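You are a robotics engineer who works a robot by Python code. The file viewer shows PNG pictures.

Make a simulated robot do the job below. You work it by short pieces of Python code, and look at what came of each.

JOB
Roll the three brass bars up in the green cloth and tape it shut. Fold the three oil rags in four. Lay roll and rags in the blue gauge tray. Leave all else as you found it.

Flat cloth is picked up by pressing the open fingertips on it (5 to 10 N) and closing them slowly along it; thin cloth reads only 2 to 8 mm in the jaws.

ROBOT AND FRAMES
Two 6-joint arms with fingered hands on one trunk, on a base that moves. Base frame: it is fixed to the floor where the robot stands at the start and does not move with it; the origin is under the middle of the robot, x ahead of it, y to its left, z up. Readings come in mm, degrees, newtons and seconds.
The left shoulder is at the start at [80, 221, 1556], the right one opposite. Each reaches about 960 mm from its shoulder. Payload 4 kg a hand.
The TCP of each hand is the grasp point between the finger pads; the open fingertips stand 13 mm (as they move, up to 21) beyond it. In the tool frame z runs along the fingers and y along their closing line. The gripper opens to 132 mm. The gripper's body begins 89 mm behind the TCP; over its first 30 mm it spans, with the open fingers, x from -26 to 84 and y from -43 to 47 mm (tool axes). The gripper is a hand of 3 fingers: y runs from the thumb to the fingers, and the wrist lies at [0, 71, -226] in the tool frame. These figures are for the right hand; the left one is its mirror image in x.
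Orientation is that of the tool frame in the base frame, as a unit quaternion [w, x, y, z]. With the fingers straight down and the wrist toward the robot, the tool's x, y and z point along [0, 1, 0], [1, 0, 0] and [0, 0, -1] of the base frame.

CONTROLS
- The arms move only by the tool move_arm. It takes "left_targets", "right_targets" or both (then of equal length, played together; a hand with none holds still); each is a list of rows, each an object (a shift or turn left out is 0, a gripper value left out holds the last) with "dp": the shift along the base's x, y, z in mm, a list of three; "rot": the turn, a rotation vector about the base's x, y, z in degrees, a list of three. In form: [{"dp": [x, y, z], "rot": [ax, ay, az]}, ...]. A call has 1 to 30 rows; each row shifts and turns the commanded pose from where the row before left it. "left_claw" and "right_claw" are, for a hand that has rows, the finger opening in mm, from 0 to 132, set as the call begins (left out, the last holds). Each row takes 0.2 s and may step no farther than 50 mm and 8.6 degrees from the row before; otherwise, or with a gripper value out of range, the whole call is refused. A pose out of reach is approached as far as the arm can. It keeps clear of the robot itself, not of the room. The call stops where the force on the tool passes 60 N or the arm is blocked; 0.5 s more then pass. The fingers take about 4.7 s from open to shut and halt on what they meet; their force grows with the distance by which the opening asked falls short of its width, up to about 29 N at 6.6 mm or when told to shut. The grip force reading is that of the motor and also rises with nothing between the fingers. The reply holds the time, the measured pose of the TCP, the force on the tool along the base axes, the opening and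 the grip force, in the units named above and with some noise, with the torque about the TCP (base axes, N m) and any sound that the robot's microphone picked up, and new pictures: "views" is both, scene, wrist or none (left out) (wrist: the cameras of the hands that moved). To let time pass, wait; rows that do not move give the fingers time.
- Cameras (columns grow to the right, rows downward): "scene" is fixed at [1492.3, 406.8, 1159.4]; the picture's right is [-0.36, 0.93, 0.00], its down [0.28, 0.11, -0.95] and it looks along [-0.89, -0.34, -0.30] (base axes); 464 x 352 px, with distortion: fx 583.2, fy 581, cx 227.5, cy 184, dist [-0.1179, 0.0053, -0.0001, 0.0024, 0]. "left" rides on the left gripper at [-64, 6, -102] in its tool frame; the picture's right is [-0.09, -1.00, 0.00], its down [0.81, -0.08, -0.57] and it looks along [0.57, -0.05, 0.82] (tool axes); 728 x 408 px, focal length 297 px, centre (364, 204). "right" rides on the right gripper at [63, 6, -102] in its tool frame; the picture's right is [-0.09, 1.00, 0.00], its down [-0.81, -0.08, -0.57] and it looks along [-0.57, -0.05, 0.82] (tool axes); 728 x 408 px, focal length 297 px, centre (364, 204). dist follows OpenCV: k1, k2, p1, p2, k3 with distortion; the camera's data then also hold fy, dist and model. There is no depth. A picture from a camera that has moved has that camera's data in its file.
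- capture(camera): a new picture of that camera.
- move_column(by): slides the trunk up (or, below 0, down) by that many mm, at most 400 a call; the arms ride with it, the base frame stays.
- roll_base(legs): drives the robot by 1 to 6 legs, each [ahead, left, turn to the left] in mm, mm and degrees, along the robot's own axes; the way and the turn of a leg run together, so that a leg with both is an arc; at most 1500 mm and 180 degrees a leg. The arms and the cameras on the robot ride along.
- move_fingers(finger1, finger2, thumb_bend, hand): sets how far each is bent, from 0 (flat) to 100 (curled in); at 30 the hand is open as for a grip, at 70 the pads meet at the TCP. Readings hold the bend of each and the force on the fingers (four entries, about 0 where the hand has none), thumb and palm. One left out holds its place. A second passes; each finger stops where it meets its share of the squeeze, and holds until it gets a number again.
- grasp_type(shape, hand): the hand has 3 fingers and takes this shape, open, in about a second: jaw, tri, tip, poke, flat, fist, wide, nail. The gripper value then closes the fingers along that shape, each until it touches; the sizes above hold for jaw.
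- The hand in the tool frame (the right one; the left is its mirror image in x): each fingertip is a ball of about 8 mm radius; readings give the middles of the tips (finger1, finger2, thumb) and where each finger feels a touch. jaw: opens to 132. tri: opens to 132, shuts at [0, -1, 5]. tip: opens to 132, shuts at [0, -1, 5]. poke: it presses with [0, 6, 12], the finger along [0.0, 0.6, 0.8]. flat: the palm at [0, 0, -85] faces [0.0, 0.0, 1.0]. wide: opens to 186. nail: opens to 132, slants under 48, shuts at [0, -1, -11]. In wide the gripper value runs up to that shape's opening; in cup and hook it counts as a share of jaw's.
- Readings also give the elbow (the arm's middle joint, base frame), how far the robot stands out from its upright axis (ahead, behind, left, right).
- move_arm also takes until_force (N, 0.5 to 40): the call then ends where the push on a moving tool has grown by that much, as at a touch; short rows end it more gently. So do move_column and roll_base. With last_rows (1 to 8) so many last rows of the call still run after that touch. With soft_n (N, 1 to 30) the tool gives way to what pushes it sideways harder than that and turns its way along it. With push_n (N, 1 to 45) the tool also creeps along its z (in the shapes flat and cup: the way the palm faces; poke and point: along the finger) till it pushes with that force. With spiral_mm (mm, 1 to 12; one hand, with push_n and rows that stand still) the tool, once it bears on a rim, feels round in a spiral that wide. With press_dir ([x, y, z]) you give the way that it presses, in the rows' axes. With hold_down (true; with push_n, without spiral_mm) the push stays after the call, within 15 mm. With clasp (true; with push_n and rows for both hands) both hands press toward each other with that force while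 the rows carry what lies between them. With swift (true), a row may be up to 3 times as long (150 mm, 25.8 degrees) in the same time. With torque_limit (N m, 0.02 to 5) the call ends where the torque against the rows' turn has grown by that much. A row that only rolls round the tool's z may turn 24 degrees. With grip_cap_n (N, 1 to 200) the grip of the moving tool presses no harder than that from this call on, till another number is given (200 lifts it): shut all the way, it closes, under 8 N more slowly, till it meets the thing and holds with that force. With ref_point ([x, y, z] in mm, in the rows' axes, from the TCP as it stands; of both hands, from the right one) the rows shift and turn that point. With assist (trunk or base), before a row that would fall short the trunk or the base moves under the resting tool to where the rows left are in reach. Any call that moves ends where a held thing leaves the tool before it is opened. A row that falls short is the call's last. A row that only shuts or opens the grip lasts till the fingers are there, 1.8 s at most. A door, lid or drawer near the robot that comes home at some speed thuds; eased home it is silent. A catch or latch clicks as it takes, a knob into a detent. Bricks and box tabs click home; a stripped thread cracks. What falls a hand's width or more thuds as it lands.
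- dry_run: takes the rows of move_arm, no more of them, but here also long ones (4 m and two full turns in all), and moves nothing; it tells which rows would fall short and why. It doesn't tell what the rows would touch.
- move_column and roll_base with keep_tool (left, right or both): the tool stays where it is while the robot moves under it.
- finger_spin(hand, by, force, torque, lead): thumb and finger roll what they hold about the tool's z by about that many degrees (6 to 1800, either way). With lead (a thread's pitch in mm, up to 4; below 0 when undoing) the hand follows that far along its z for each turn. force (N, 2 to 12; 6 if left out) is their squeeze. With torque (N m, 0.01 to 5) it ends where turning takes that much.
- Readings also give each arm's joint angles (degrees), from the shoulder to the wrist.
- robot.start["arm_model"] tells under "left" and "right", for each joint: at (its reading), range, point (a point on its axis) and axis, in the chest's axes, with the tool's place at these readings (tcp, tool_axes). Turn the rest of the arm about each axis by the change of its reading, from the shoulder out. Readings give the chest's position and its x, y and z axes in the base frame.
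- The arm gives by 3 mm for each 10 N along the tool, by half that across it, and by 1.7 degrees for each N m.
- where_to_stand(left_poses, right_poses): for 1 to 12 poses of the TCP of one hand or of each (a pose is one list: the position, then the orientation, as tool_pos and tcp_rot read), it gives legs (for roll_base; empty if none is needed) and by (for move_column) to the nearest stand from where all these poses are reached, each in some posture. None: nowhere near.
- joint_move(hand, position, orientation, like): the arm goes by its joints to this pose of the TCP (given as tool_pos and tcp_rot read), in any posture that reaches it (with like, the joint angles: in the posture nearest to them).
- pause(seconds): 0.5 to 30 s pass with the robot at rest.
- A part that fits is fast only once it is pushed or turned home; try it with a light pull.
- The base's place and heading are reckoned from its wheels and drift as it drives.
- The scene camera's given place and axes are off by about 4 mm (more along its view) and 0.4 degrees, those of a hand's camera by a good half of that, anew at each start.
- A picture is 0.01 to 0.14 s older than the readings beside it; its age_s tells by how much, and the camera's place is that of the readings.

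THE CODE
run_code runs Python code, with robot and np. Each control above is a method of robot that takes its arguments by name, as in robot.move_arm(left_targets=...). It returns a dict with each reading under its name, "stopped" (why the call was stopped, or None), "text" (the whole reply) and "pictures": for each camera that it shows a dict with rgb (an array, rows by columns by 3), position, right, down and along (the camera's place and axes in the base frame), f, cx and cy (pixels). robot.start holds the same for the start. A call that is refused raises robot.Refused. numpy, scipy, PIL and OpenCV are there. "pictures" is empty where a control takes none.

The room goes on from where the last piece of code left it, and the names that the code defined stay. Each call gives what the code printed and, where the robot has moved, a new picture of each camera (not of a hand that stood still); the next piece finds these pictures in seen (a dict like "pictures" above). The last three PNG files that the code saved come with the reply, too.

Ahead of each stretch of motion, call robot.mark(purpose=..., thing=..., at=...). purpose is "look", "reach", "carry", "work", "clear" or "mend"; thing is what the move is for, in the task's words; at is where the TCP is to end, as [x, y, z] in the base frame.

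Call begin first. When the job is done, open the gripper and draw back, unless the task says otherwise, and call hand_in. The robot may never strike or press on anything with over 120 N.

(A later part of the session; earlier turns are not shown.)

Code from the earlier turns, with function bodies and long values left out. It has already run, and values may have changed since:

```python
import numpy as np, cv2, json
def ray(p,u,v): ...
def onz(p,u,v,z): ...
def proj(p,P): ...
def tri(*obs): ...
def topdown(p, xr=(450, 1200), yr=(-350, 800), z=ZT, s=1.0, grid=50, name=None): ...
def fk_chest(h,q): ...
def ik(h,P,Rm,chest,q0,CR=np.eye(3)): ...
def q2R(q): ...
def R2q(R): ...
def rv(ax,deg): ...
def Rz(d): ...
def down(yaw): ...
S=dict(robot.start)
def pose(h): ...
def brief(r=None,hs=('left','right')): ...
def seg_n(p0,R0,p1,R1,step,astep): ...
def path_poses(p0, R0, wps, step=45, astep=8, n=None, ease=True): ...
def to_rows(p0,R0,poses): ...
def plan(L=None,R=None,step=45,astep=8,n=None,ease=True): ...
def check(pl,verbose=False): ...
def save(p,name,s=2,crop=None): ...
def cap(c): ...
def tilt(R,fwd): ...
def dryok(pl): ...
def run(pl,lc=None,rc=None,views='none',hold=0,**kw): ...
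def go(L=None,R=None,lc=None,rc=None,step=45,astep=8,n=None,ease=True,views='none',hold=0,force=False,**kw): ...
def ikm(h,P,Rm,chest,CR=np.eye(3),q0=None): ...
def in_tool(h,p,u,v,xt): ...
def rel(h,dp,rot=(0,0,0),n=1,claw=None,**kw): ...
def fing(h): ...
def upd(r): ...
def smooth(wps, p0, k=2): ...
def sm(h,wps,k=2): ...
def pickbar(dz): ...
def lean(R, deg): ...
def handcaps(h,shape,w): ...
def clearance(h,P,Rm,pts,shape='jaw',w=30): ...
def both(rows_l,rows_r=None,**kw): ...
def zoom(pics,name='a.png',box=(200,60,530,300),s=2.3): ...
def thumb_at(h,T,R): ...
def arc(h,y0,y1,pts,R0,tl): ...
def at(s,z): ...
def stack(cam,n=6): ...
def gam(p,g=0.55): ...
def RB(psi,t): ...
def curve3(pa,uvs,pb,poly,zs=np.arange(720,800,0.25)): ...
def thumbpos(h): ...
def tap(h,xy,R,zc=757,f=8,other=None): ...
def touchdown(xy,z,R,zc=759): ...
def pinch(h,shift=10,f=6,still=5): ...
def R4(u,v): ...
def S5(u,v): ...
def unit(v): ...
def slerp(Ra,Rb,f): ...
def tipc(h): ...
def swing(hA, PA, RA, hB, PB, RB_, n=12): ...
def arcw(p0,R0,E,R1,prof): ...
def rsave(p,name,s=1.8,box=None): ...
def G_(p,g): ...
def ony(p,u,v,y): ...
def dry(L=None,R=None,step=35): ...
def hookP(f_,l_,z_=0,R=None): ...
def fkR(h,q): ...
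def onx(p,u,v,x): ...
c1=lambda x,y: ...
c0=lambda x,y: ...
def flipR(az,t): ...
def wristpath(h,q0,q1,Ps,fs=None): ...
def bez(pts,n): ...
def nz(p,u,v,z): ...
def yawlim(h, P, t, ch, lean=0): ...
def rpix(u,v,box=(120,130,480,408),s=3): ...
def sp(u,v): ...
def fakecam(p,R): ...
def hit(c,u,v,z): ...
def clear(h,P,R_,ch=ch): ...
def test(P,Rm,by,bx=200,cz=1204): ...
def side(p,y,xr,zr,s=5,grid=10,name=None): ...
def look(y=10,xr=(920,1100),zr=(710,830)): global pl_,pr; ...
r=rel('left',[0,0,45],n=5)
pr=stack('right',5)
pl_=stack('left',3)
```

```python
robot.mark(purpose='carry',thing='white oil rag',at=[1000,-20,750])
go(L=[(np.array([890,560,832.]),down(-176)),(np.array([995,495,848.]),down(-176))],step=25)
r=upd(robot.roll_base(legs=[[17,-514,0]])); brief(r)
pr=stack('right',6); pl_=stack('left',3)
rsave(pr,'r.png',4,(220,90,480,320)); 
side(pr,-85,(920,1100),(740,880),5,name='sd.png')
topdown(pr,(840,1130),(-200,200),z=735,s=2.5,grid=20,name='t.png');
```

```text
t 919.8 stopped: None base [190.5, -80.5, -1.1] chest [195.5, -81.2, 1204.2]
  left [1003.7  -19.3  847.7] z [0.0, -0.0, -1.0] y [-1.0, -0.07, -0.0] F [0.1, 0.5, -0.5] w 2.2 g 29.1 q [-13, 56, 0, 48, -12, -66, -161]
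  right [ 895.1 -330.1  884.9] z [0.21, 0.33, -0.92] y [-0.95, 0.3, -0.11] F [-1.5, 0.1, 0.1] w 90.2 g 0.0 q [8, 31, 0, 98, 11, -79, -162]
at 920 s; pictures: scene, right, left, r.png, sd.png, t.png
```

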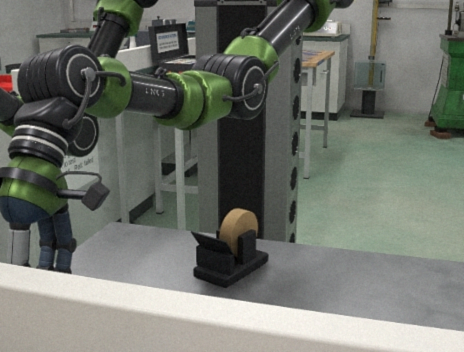

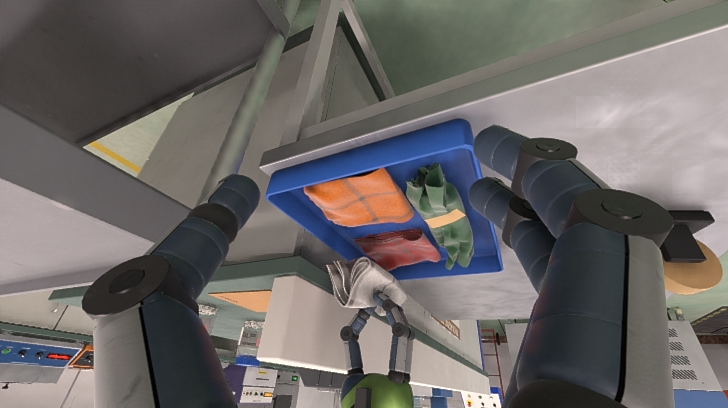

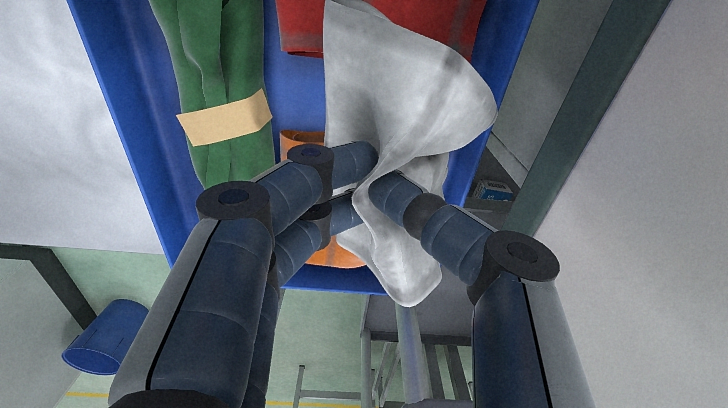

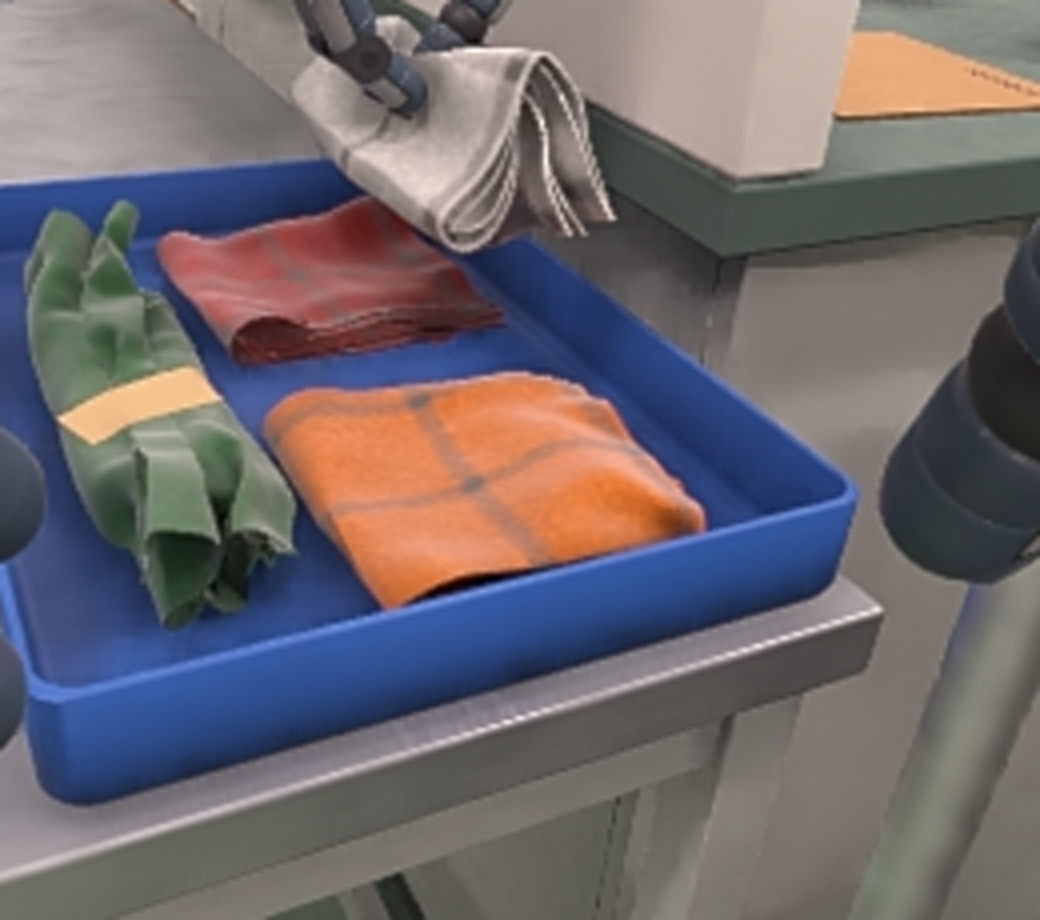

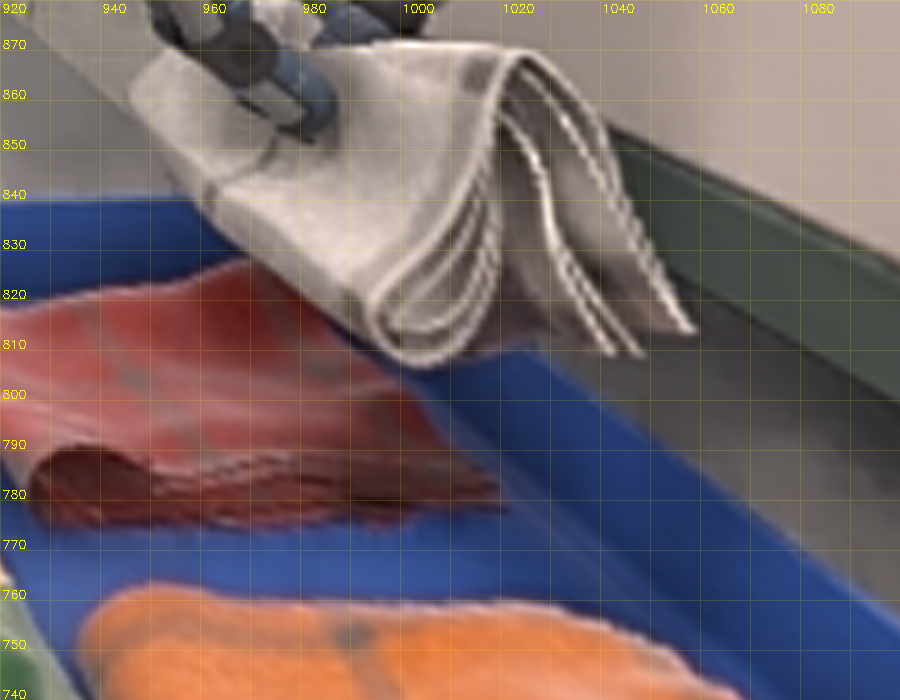

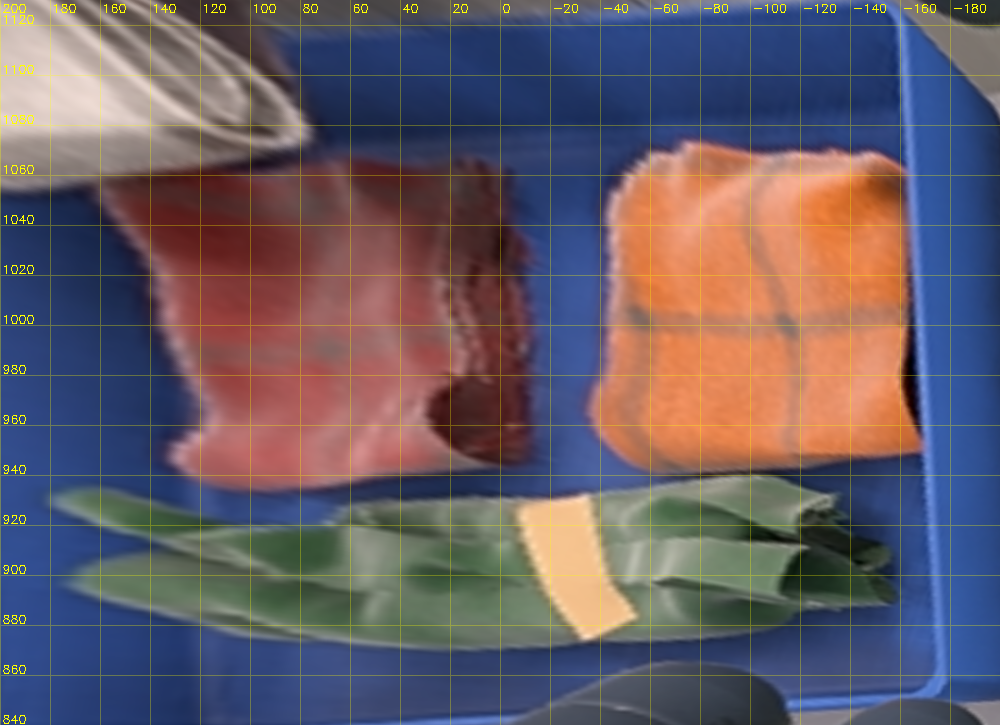

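```python
go(L=[(np.array([1003,-19,795.]),down(-176)),(np.array([1012,-19,780.]),tilt(down(-176),2)),(np.array([1005,-19,768.]),tilt(down(-176),1)),(np.array([997,-19,757.]),down(-176))],step=12,astep=5)
look(y=-85); brief(None,['left'])
```

```text
t 922.2 stopped: None base [190.5, -80.6, -1.0] chest [195.3, -80.7, 1204.2]
  left [997.6 -18.2 757. ] z [0.0, -0.0, -1.0] y [-1.0, -0.07, -0.0] F [0.0, 0.8, 1.1] w 2.2 g 29.1 q [-13, 54, 0, 38, -14, -53, -158]
at 922 s; pictures: scene, left, sd.png, l.png
```

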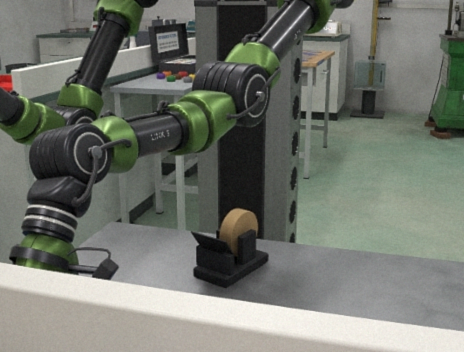

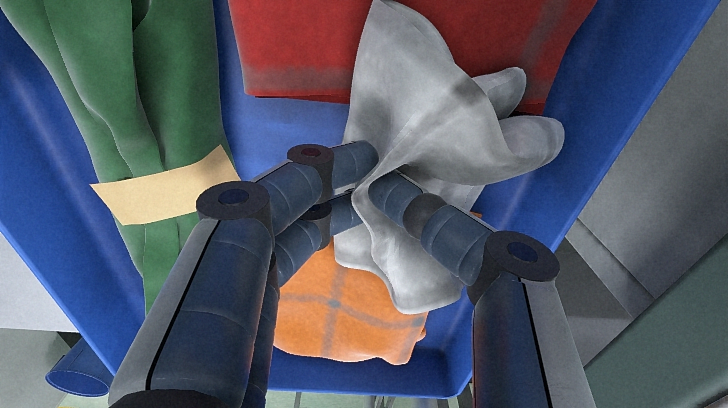

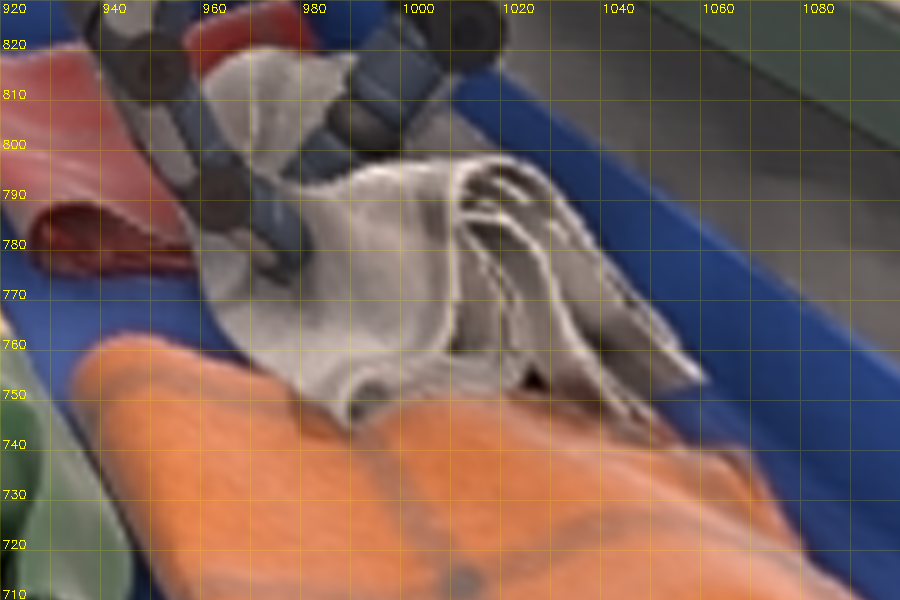

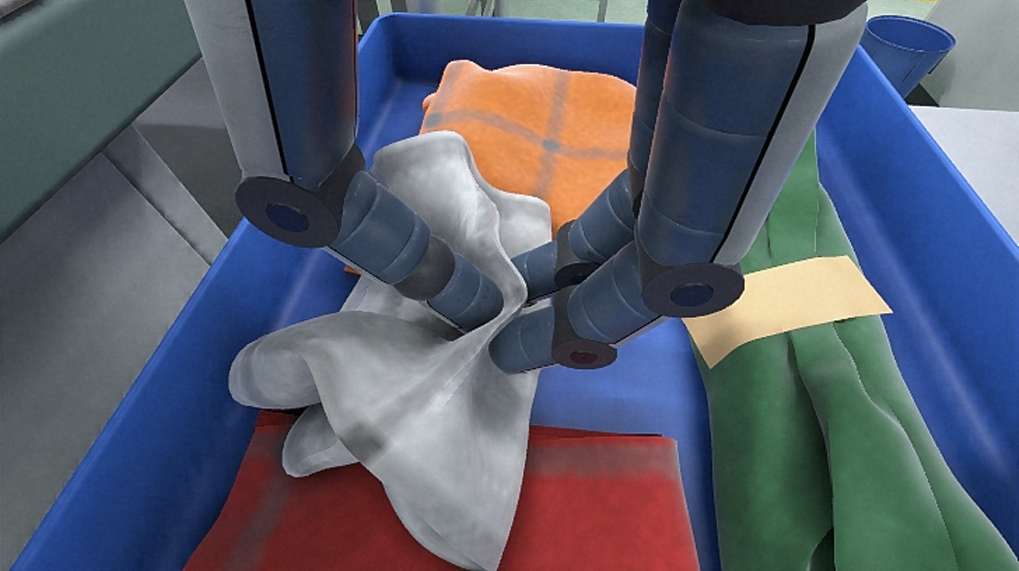

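```python
robot.mark(purpose='mend',thing='white oil rag',at=[1000,-19,752])
go(L=[(np.array([992,-19,778.]),tilt(down(-176),10)),(np.array([966,-19,792.]),tilt(down(-176),24))],step=12,astep=5)
look(y=-85); brief(None,['left'])
```

```text
t 924.6 stopped: None base [190.5, -80.6, -1.0] chest [195.1, -80.7, 1204.2]
  left [965.4 -19.2 791.4] z [0.4, 0.0, -0.92] y [-0.91, -0.07, -0.4] F [0.1, 1.2, -0.5] w 2.2 g 29.0 q [-16, 30, 0, 78, -24, -49, -153]
at 925 s; pictures: scene, left, sd.png, l.png
```

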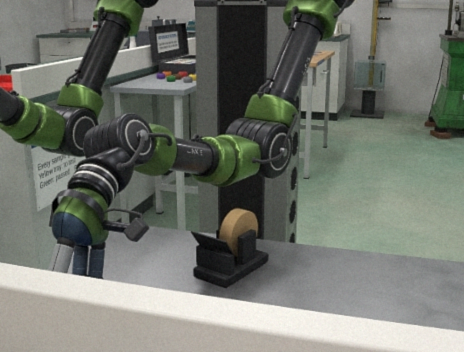

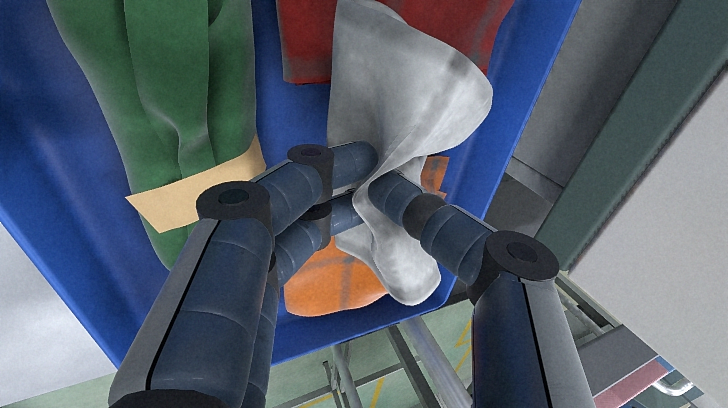

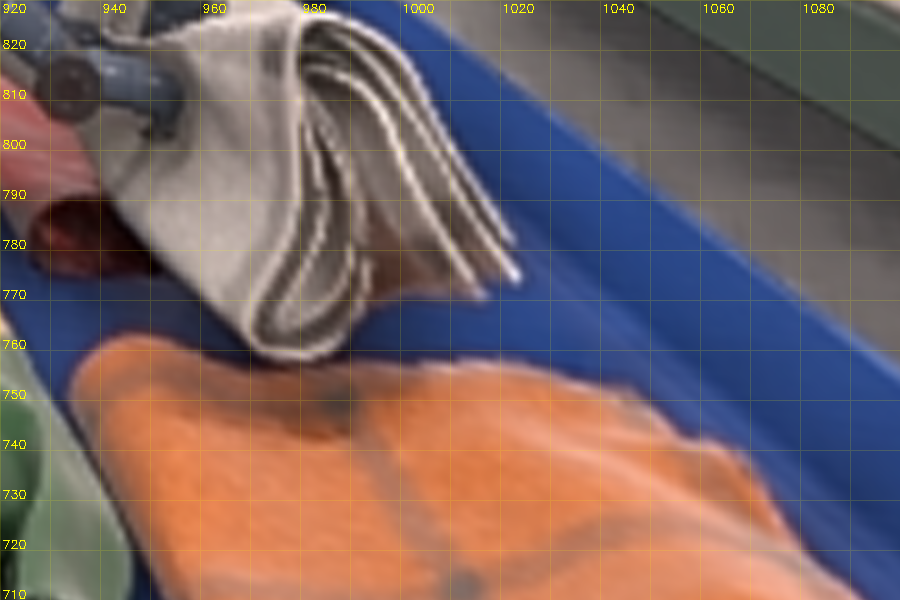

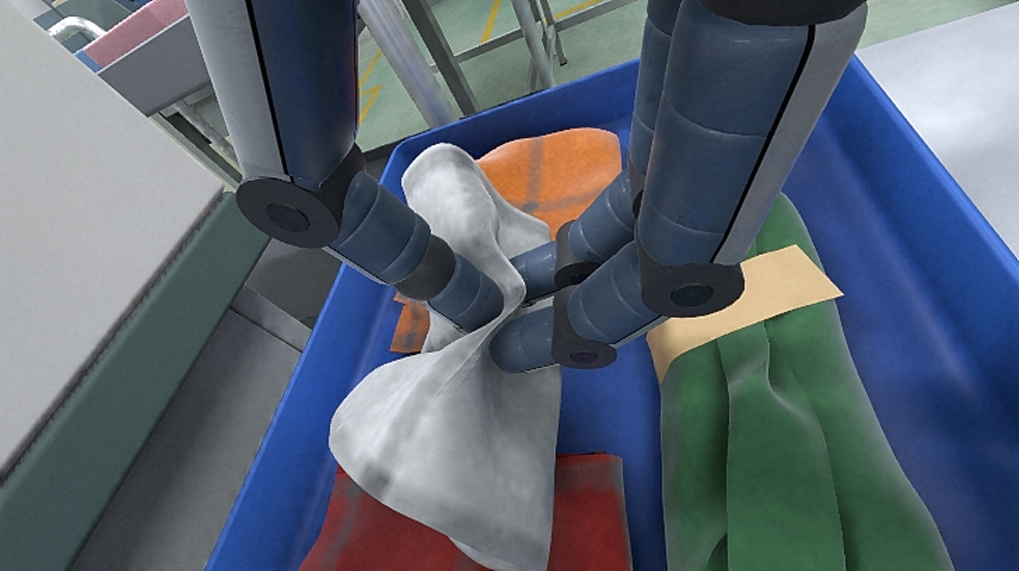

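```python
robot.mark(purpose='carry',thing='white oil rag',at=[1004,-19,752])
go(L=[(np.array([952,-19,783.]),tilt(down(-176),24)),(np.array([957,-19,776.]),tilt(down(-176),23)),(np.array([980,-19,768.]),tilt(down(-176),21)),(np.array([1002,-19,762.]),tilt(down(-176),14))],step=10,astep=4)
look(y=-85); brief(None,['left'])
```

```text
t 927.2 stopped: None base [190.5, -80.6, -1.0] chest [195.3, -80.6, 1204.2]
  left [1002.4  -18.8  762.2] z [0.25, -0.0, -0.97] y [-0.97, -0.08, -0.25] F [-0.4, 1.0, -0.3] w 2.2 g 29.1 q [-14, 42, 0, 57, -20, -48, -154]
at 927 s; pictures: scene, left, sd.png, l.png
```

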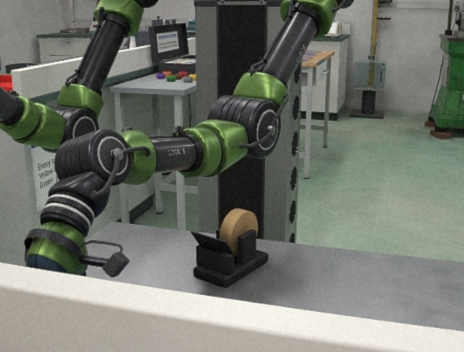

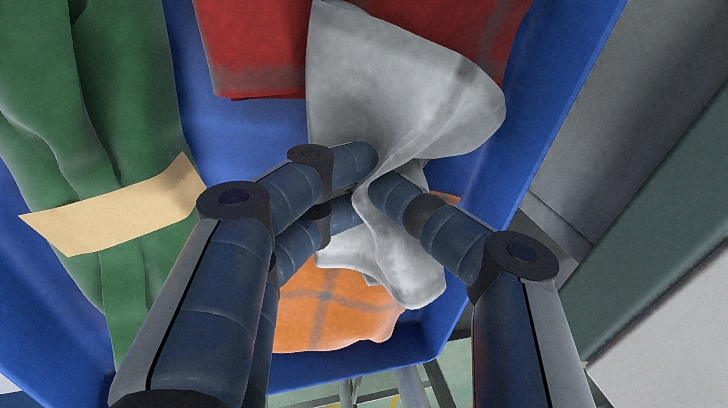

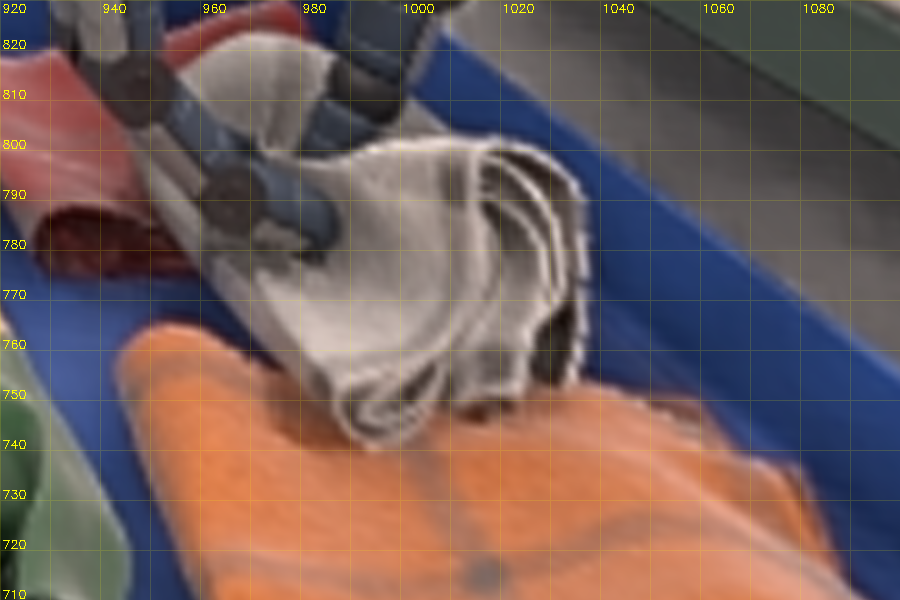

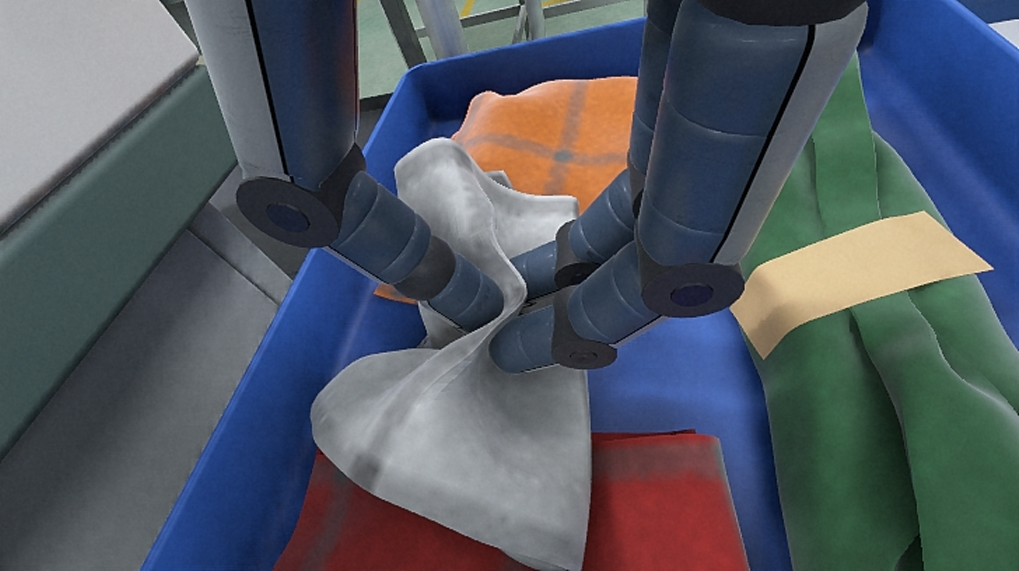

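```python
robot.mark(purpose='mend',thing='white oil rag',at=[1000,-19,745])
go(L=[(np.array([1000,-19,778.]),tilt(down(-176),6)),(np.array([996,-19,792.]),tilt(down(-176),0)),(np.array([990,-19,780.]),tilt(down(-176),-3)),(np.array([982,-19,770.]),tilt(down(-176),-5))],step=8,astep=4)
look(y=-85); brief(None,['left'])
```

```text
t 930.3 stopped: None base [190.5, -80.6, -1.0] chest [195.5, -80.7, 1204.2]
  left [981.7 -19.3 770. ] z [-0.09, 0.0, -1.0] y [-0.99, -0.07, 0.09] F [0.0, 0.6, 0.3] w 2.2 g 28.7 q [-13, 55, 0, 38, -12, -60, -159]
at 930 s; pictures: scene, left, sd.png, l.png
```

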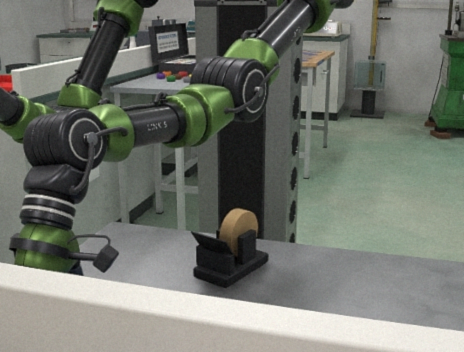

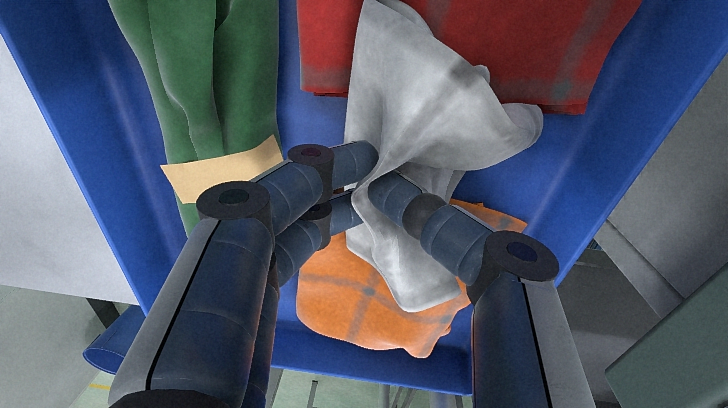

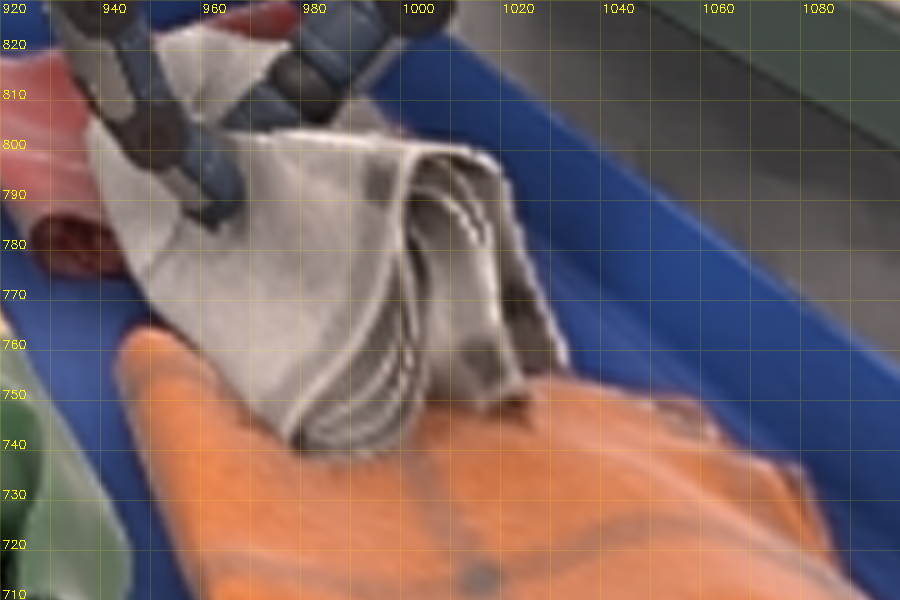

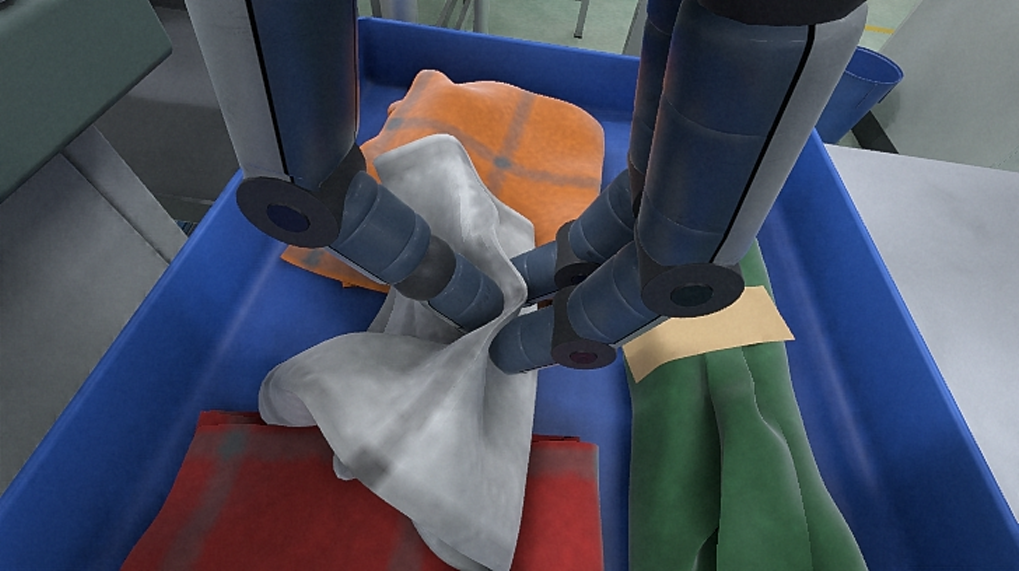

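```python
robot.mark(purpose='carry',thing='white oil rag',at=[1020,-19,745])
W=[((985,-19,797),0),((1020,-19,800),4),((1032,-19,786),4),((1020,-19,772),2),((1010,-19,760),1)]
print(dry(L=[(np.array(p,float),tilt(down(-176),t)) for p,t in W]))
go(L=[(np.array(p,float),tilt(down(-176),t)) for p,t in W],step=12,astep=4)
look(y=-85); brief(None,['left'])
```

```text
(5, [])
t 933.1 stopped: None base [190.5, -80.6, -1.0] chest [195.5, -80.8, 1204.2]
  left [1010.3  -19.1  760.3] z [0.02, -0.0, -1.0] y [-1.0, -0.07, -0.02] F [0.1, 0.6, 0.7] w 2.2 g 28.7 q [-13, 57, 0, 31, -15, -50, -156]
at 933 s; pictures: scene, left, sd.png, l.png
```

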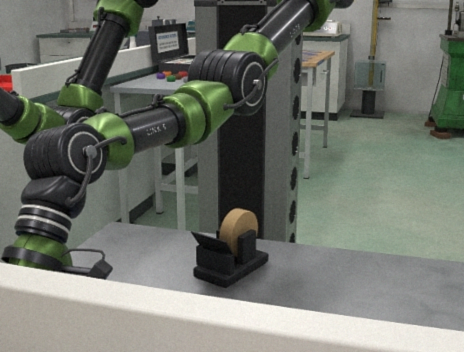

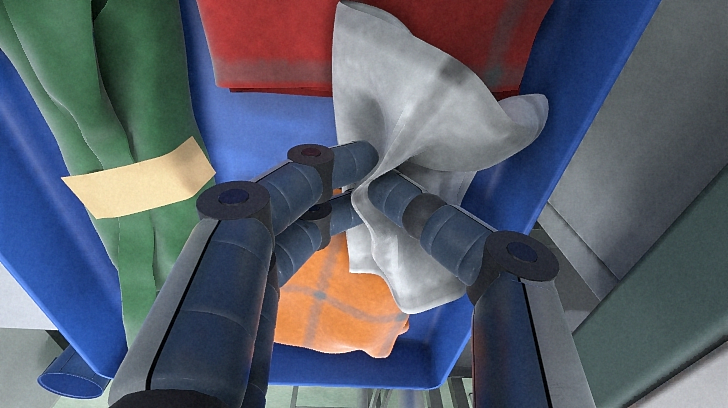

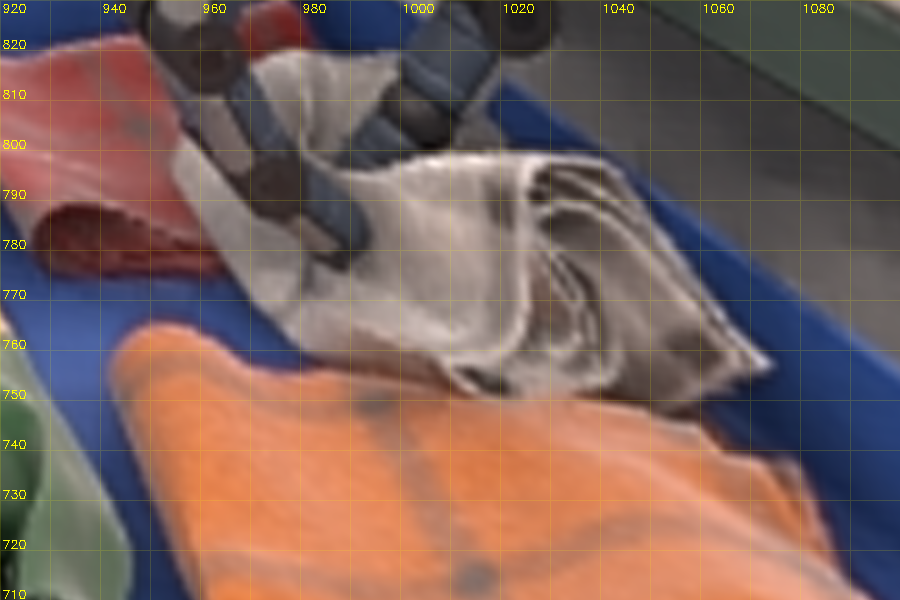

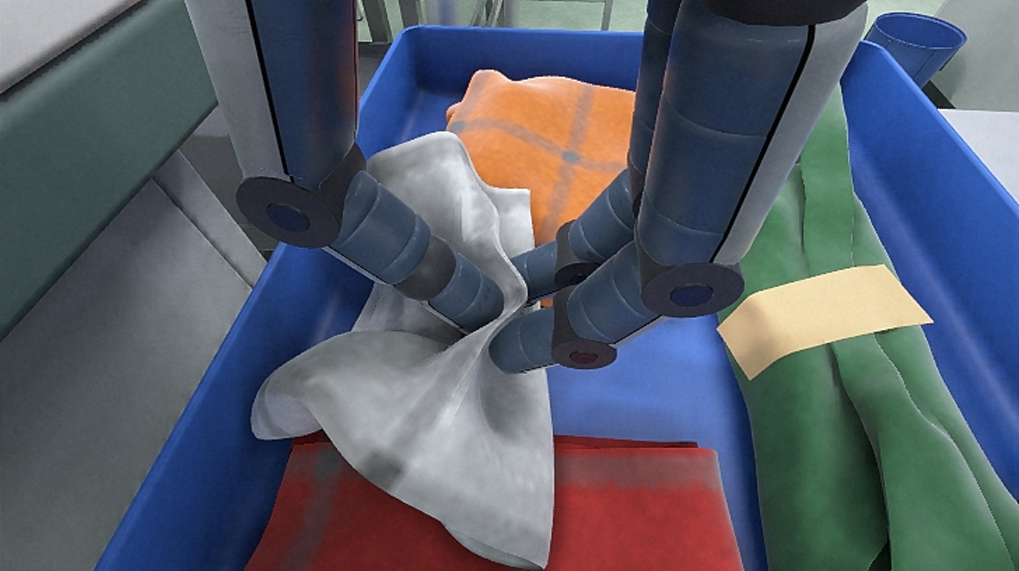

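```python
W=[((1018,-19,756),2),((1024,-19,750),3),((1024,-19,744),2)]
go(L=[(np.array(p,float),tilt(down(-176),t)) for p,t in W],step=5,astep=4)
look(y=-85); brief(None,['left'])
```

```text
DRY: ['left hand would fall short: row 5 (row 5: the arm is stretched; short by 4.0 mm and 0.0 degrees; the last pose is in reach with the trunk moved by -50.0 mm; with assist the robot looks for a place from which the rows are in reach)']
  IK short left 2 [1020.  -19.  754.] [ -13.   66.    0.   12.  -19.  -38. -151.] 2
  IK short left 3 [1023.  -19.  751.] [ -13.   66.    0.   12.  -20.  -37. -151.] 4
  IK short left 4 [1024.  -19.  746.] [ -13.   65.    0.   12.  -19.  -37. -151.] 7
  IK short left 5 [1024.  -19.  744.] [ -13.   65.    0.   12.  -19.  -37. -151.] 9
Traceback (most recent call last):
  File "code325", line 2, in <module>
    go(L=[(np.array(p,float),tilt(down(-176),t)) for p,t in W],step=5,astep=4)
    ~~^^^^^^^^^^^^^^^^^^^^^^^^^^^^^^^^^^^^^^^^^^^^^^^^^^^^^^^^^^^^^^^^^^^^^^^^
  File "code9", line 28, in go
    if not dryok(pl) and not force: check(pl); raise RuntimeError('IK')
                                               ^^^^^^^^^^^^^^^^^^^^^^^^
RuntimeError: IK
at 933 s; pictures: scene
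```

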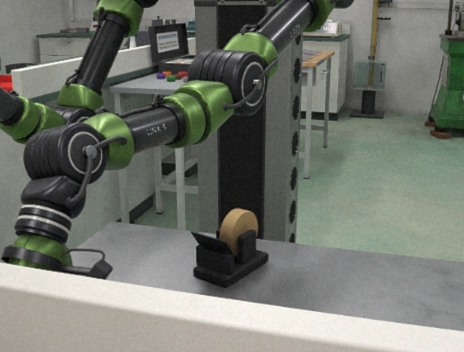

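```python
W=[((1018,-19,756),4),((1024,-19,750),6),((1023,-19,744),6)]
c=np.array(S['chest position'],float)
for p,t in W+[((1014,-19,743),3),((1003,-19,743),0)]: print(clear('left',p,tilt(down(-176),t),c)[:2])
go(L=[(np.array(p,float),tilt(down(-176),t)) for p,t in W],step=5,astep=4)
look(y=-85); brief(None,['left'])
```

```text
(0, [-13, 60, 0, 24, -18, -43, -153])
(0, [-13, 60, 0, 22, -20, -39, -151])
(0, [-13, 61, 0, 20, -21, -38, -150])
(0, [-13, 63, 0, 17, -19, -39, -152])
(0, [-13, 62, 0, 19, -17, -43, -154])
t 934.7 stopped: None base [190.5, -80.6, -1.0] chest [194.9, -80.7, 1204.3]
  left [1023.7  -19.   745.8] z [0.1, 0.01, -0.99] y [-0.99, -0.07, -0.1] F [0.2, 1.0, 4.8] w 2.2 g 29.3 q [-13, 57, 0, 28, -20, -42, -152]
at 935 s; pictures: scene, left, sd.png, l.png
```

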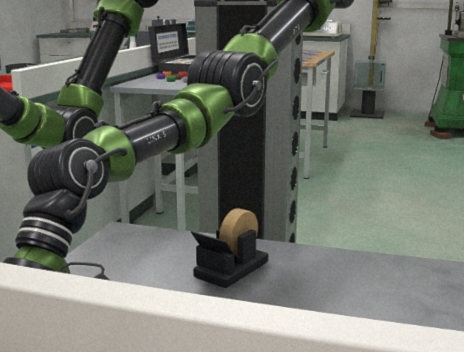

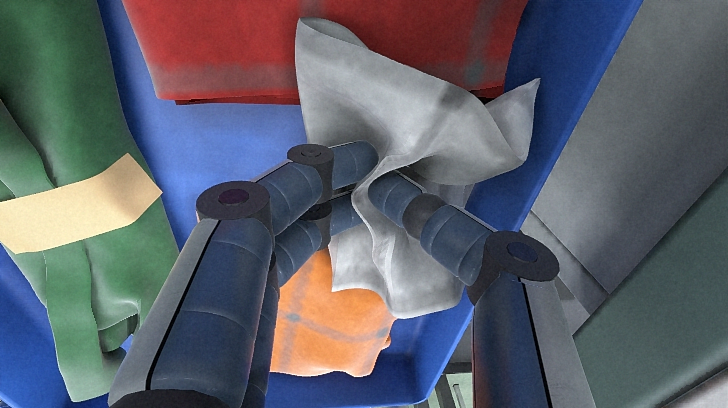

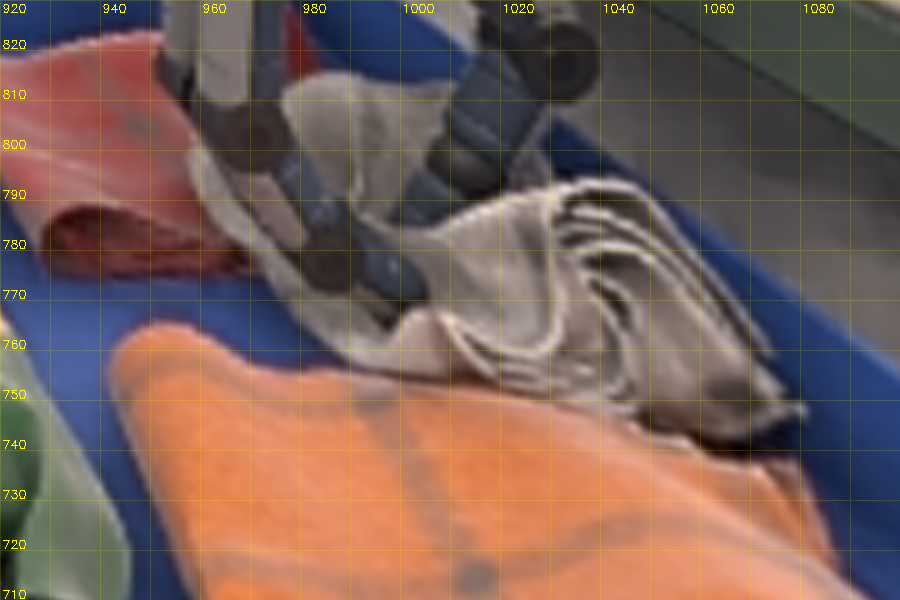

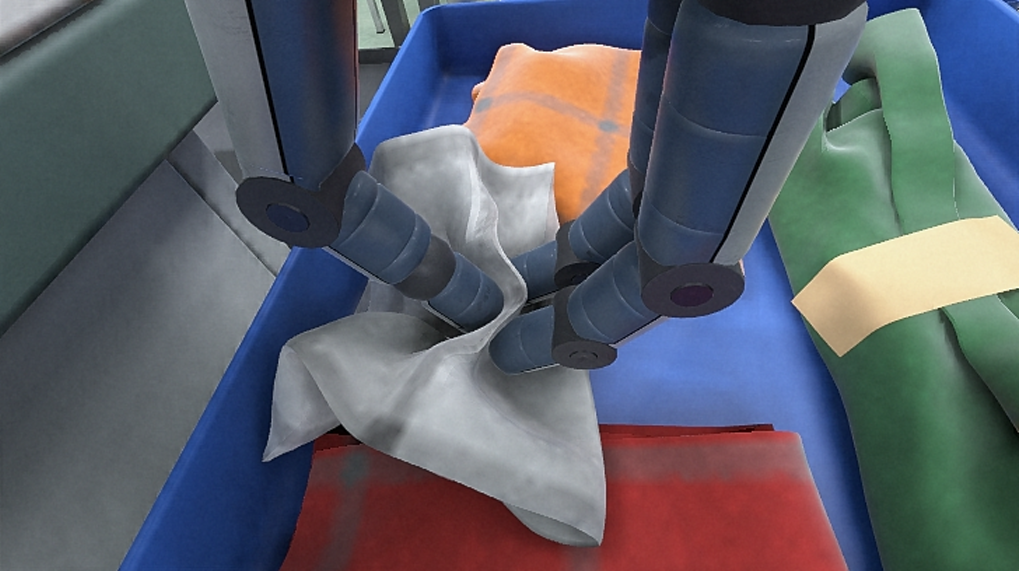

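```python
robot.mark(purpose='work',thing='white oil rag',at=[1003,-19,744])
go(L=[(np.array([1003,-19,743.]),down(-176))],n=9,ease=False,lc=50,hold=1)
look(y=-85); brief(None,['left'])
```

```text
t 937.3 stopped: None base [190.5, -80.6, -1.0] chest [195.0, -80.7, 1204.2]
  left [1002.6  -19.4  742.2] z [0.0, -0.01, -1.0] y [-1.0, -0.07, -0.0] F [-0.1, 0.7, 3.6] w 23.4 g 0.6 q [-13, 57, 0, 29, -15, -48, -156]
at 937 s; pictures: scene, left, sd.png, l.png
```

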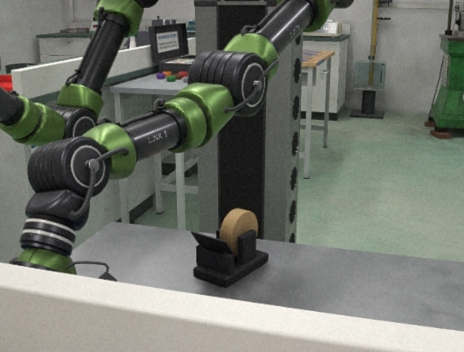

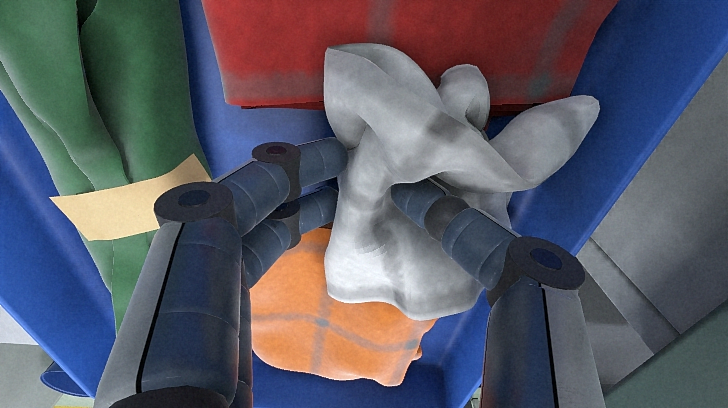

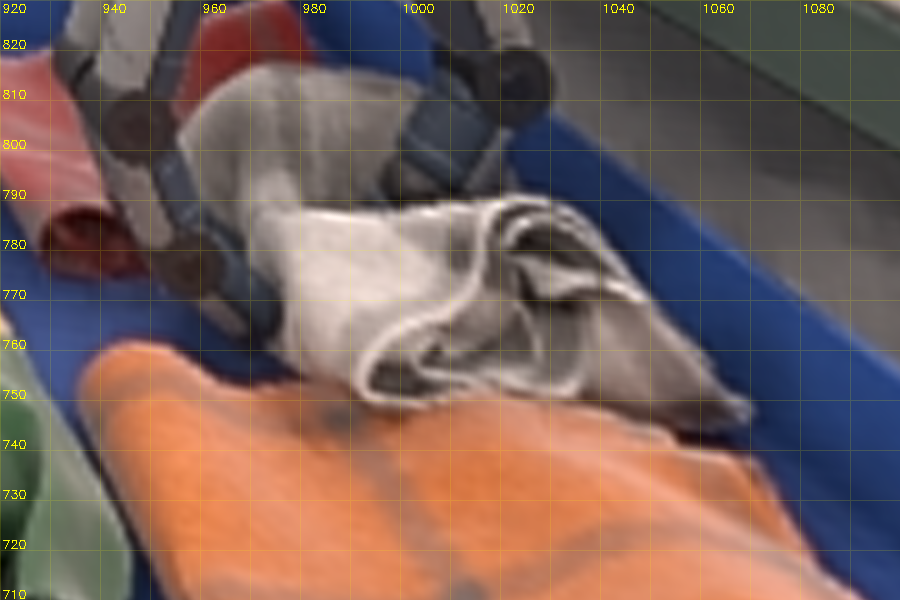

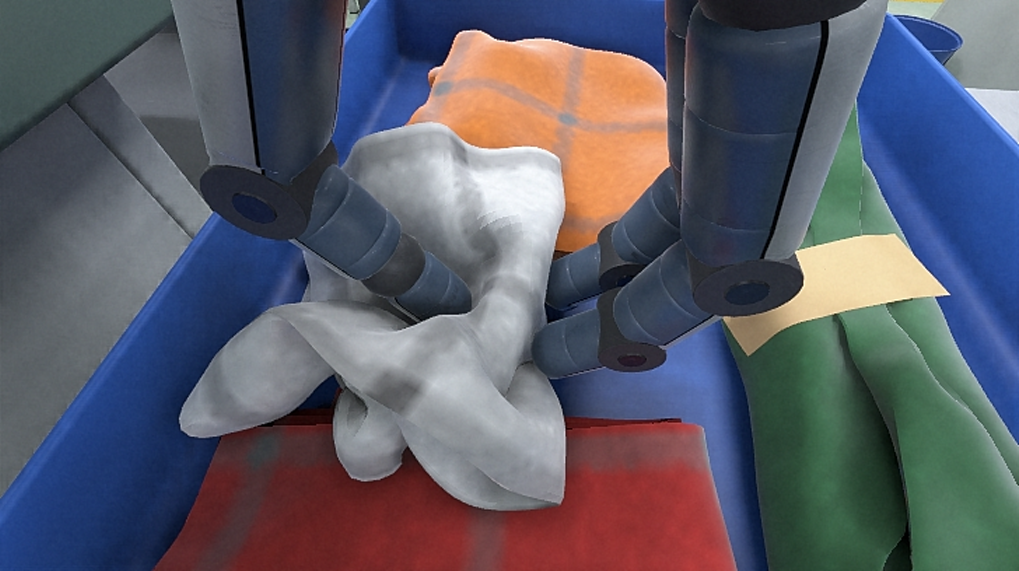

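```python
r=robot.capture(camera='left')
print({k:v for k,v in r.items() if k.startswith('left') and k not in('pictures',)})
pl_=stack('left',6); rsave(pl_,'l.png',3,(230,20,640,400))
pr=stack('right',12); rsave(pr,'r.png',7,(290,160,450,290))
```

```text
{}
at 937 s; pictures: l.png, r.png
```

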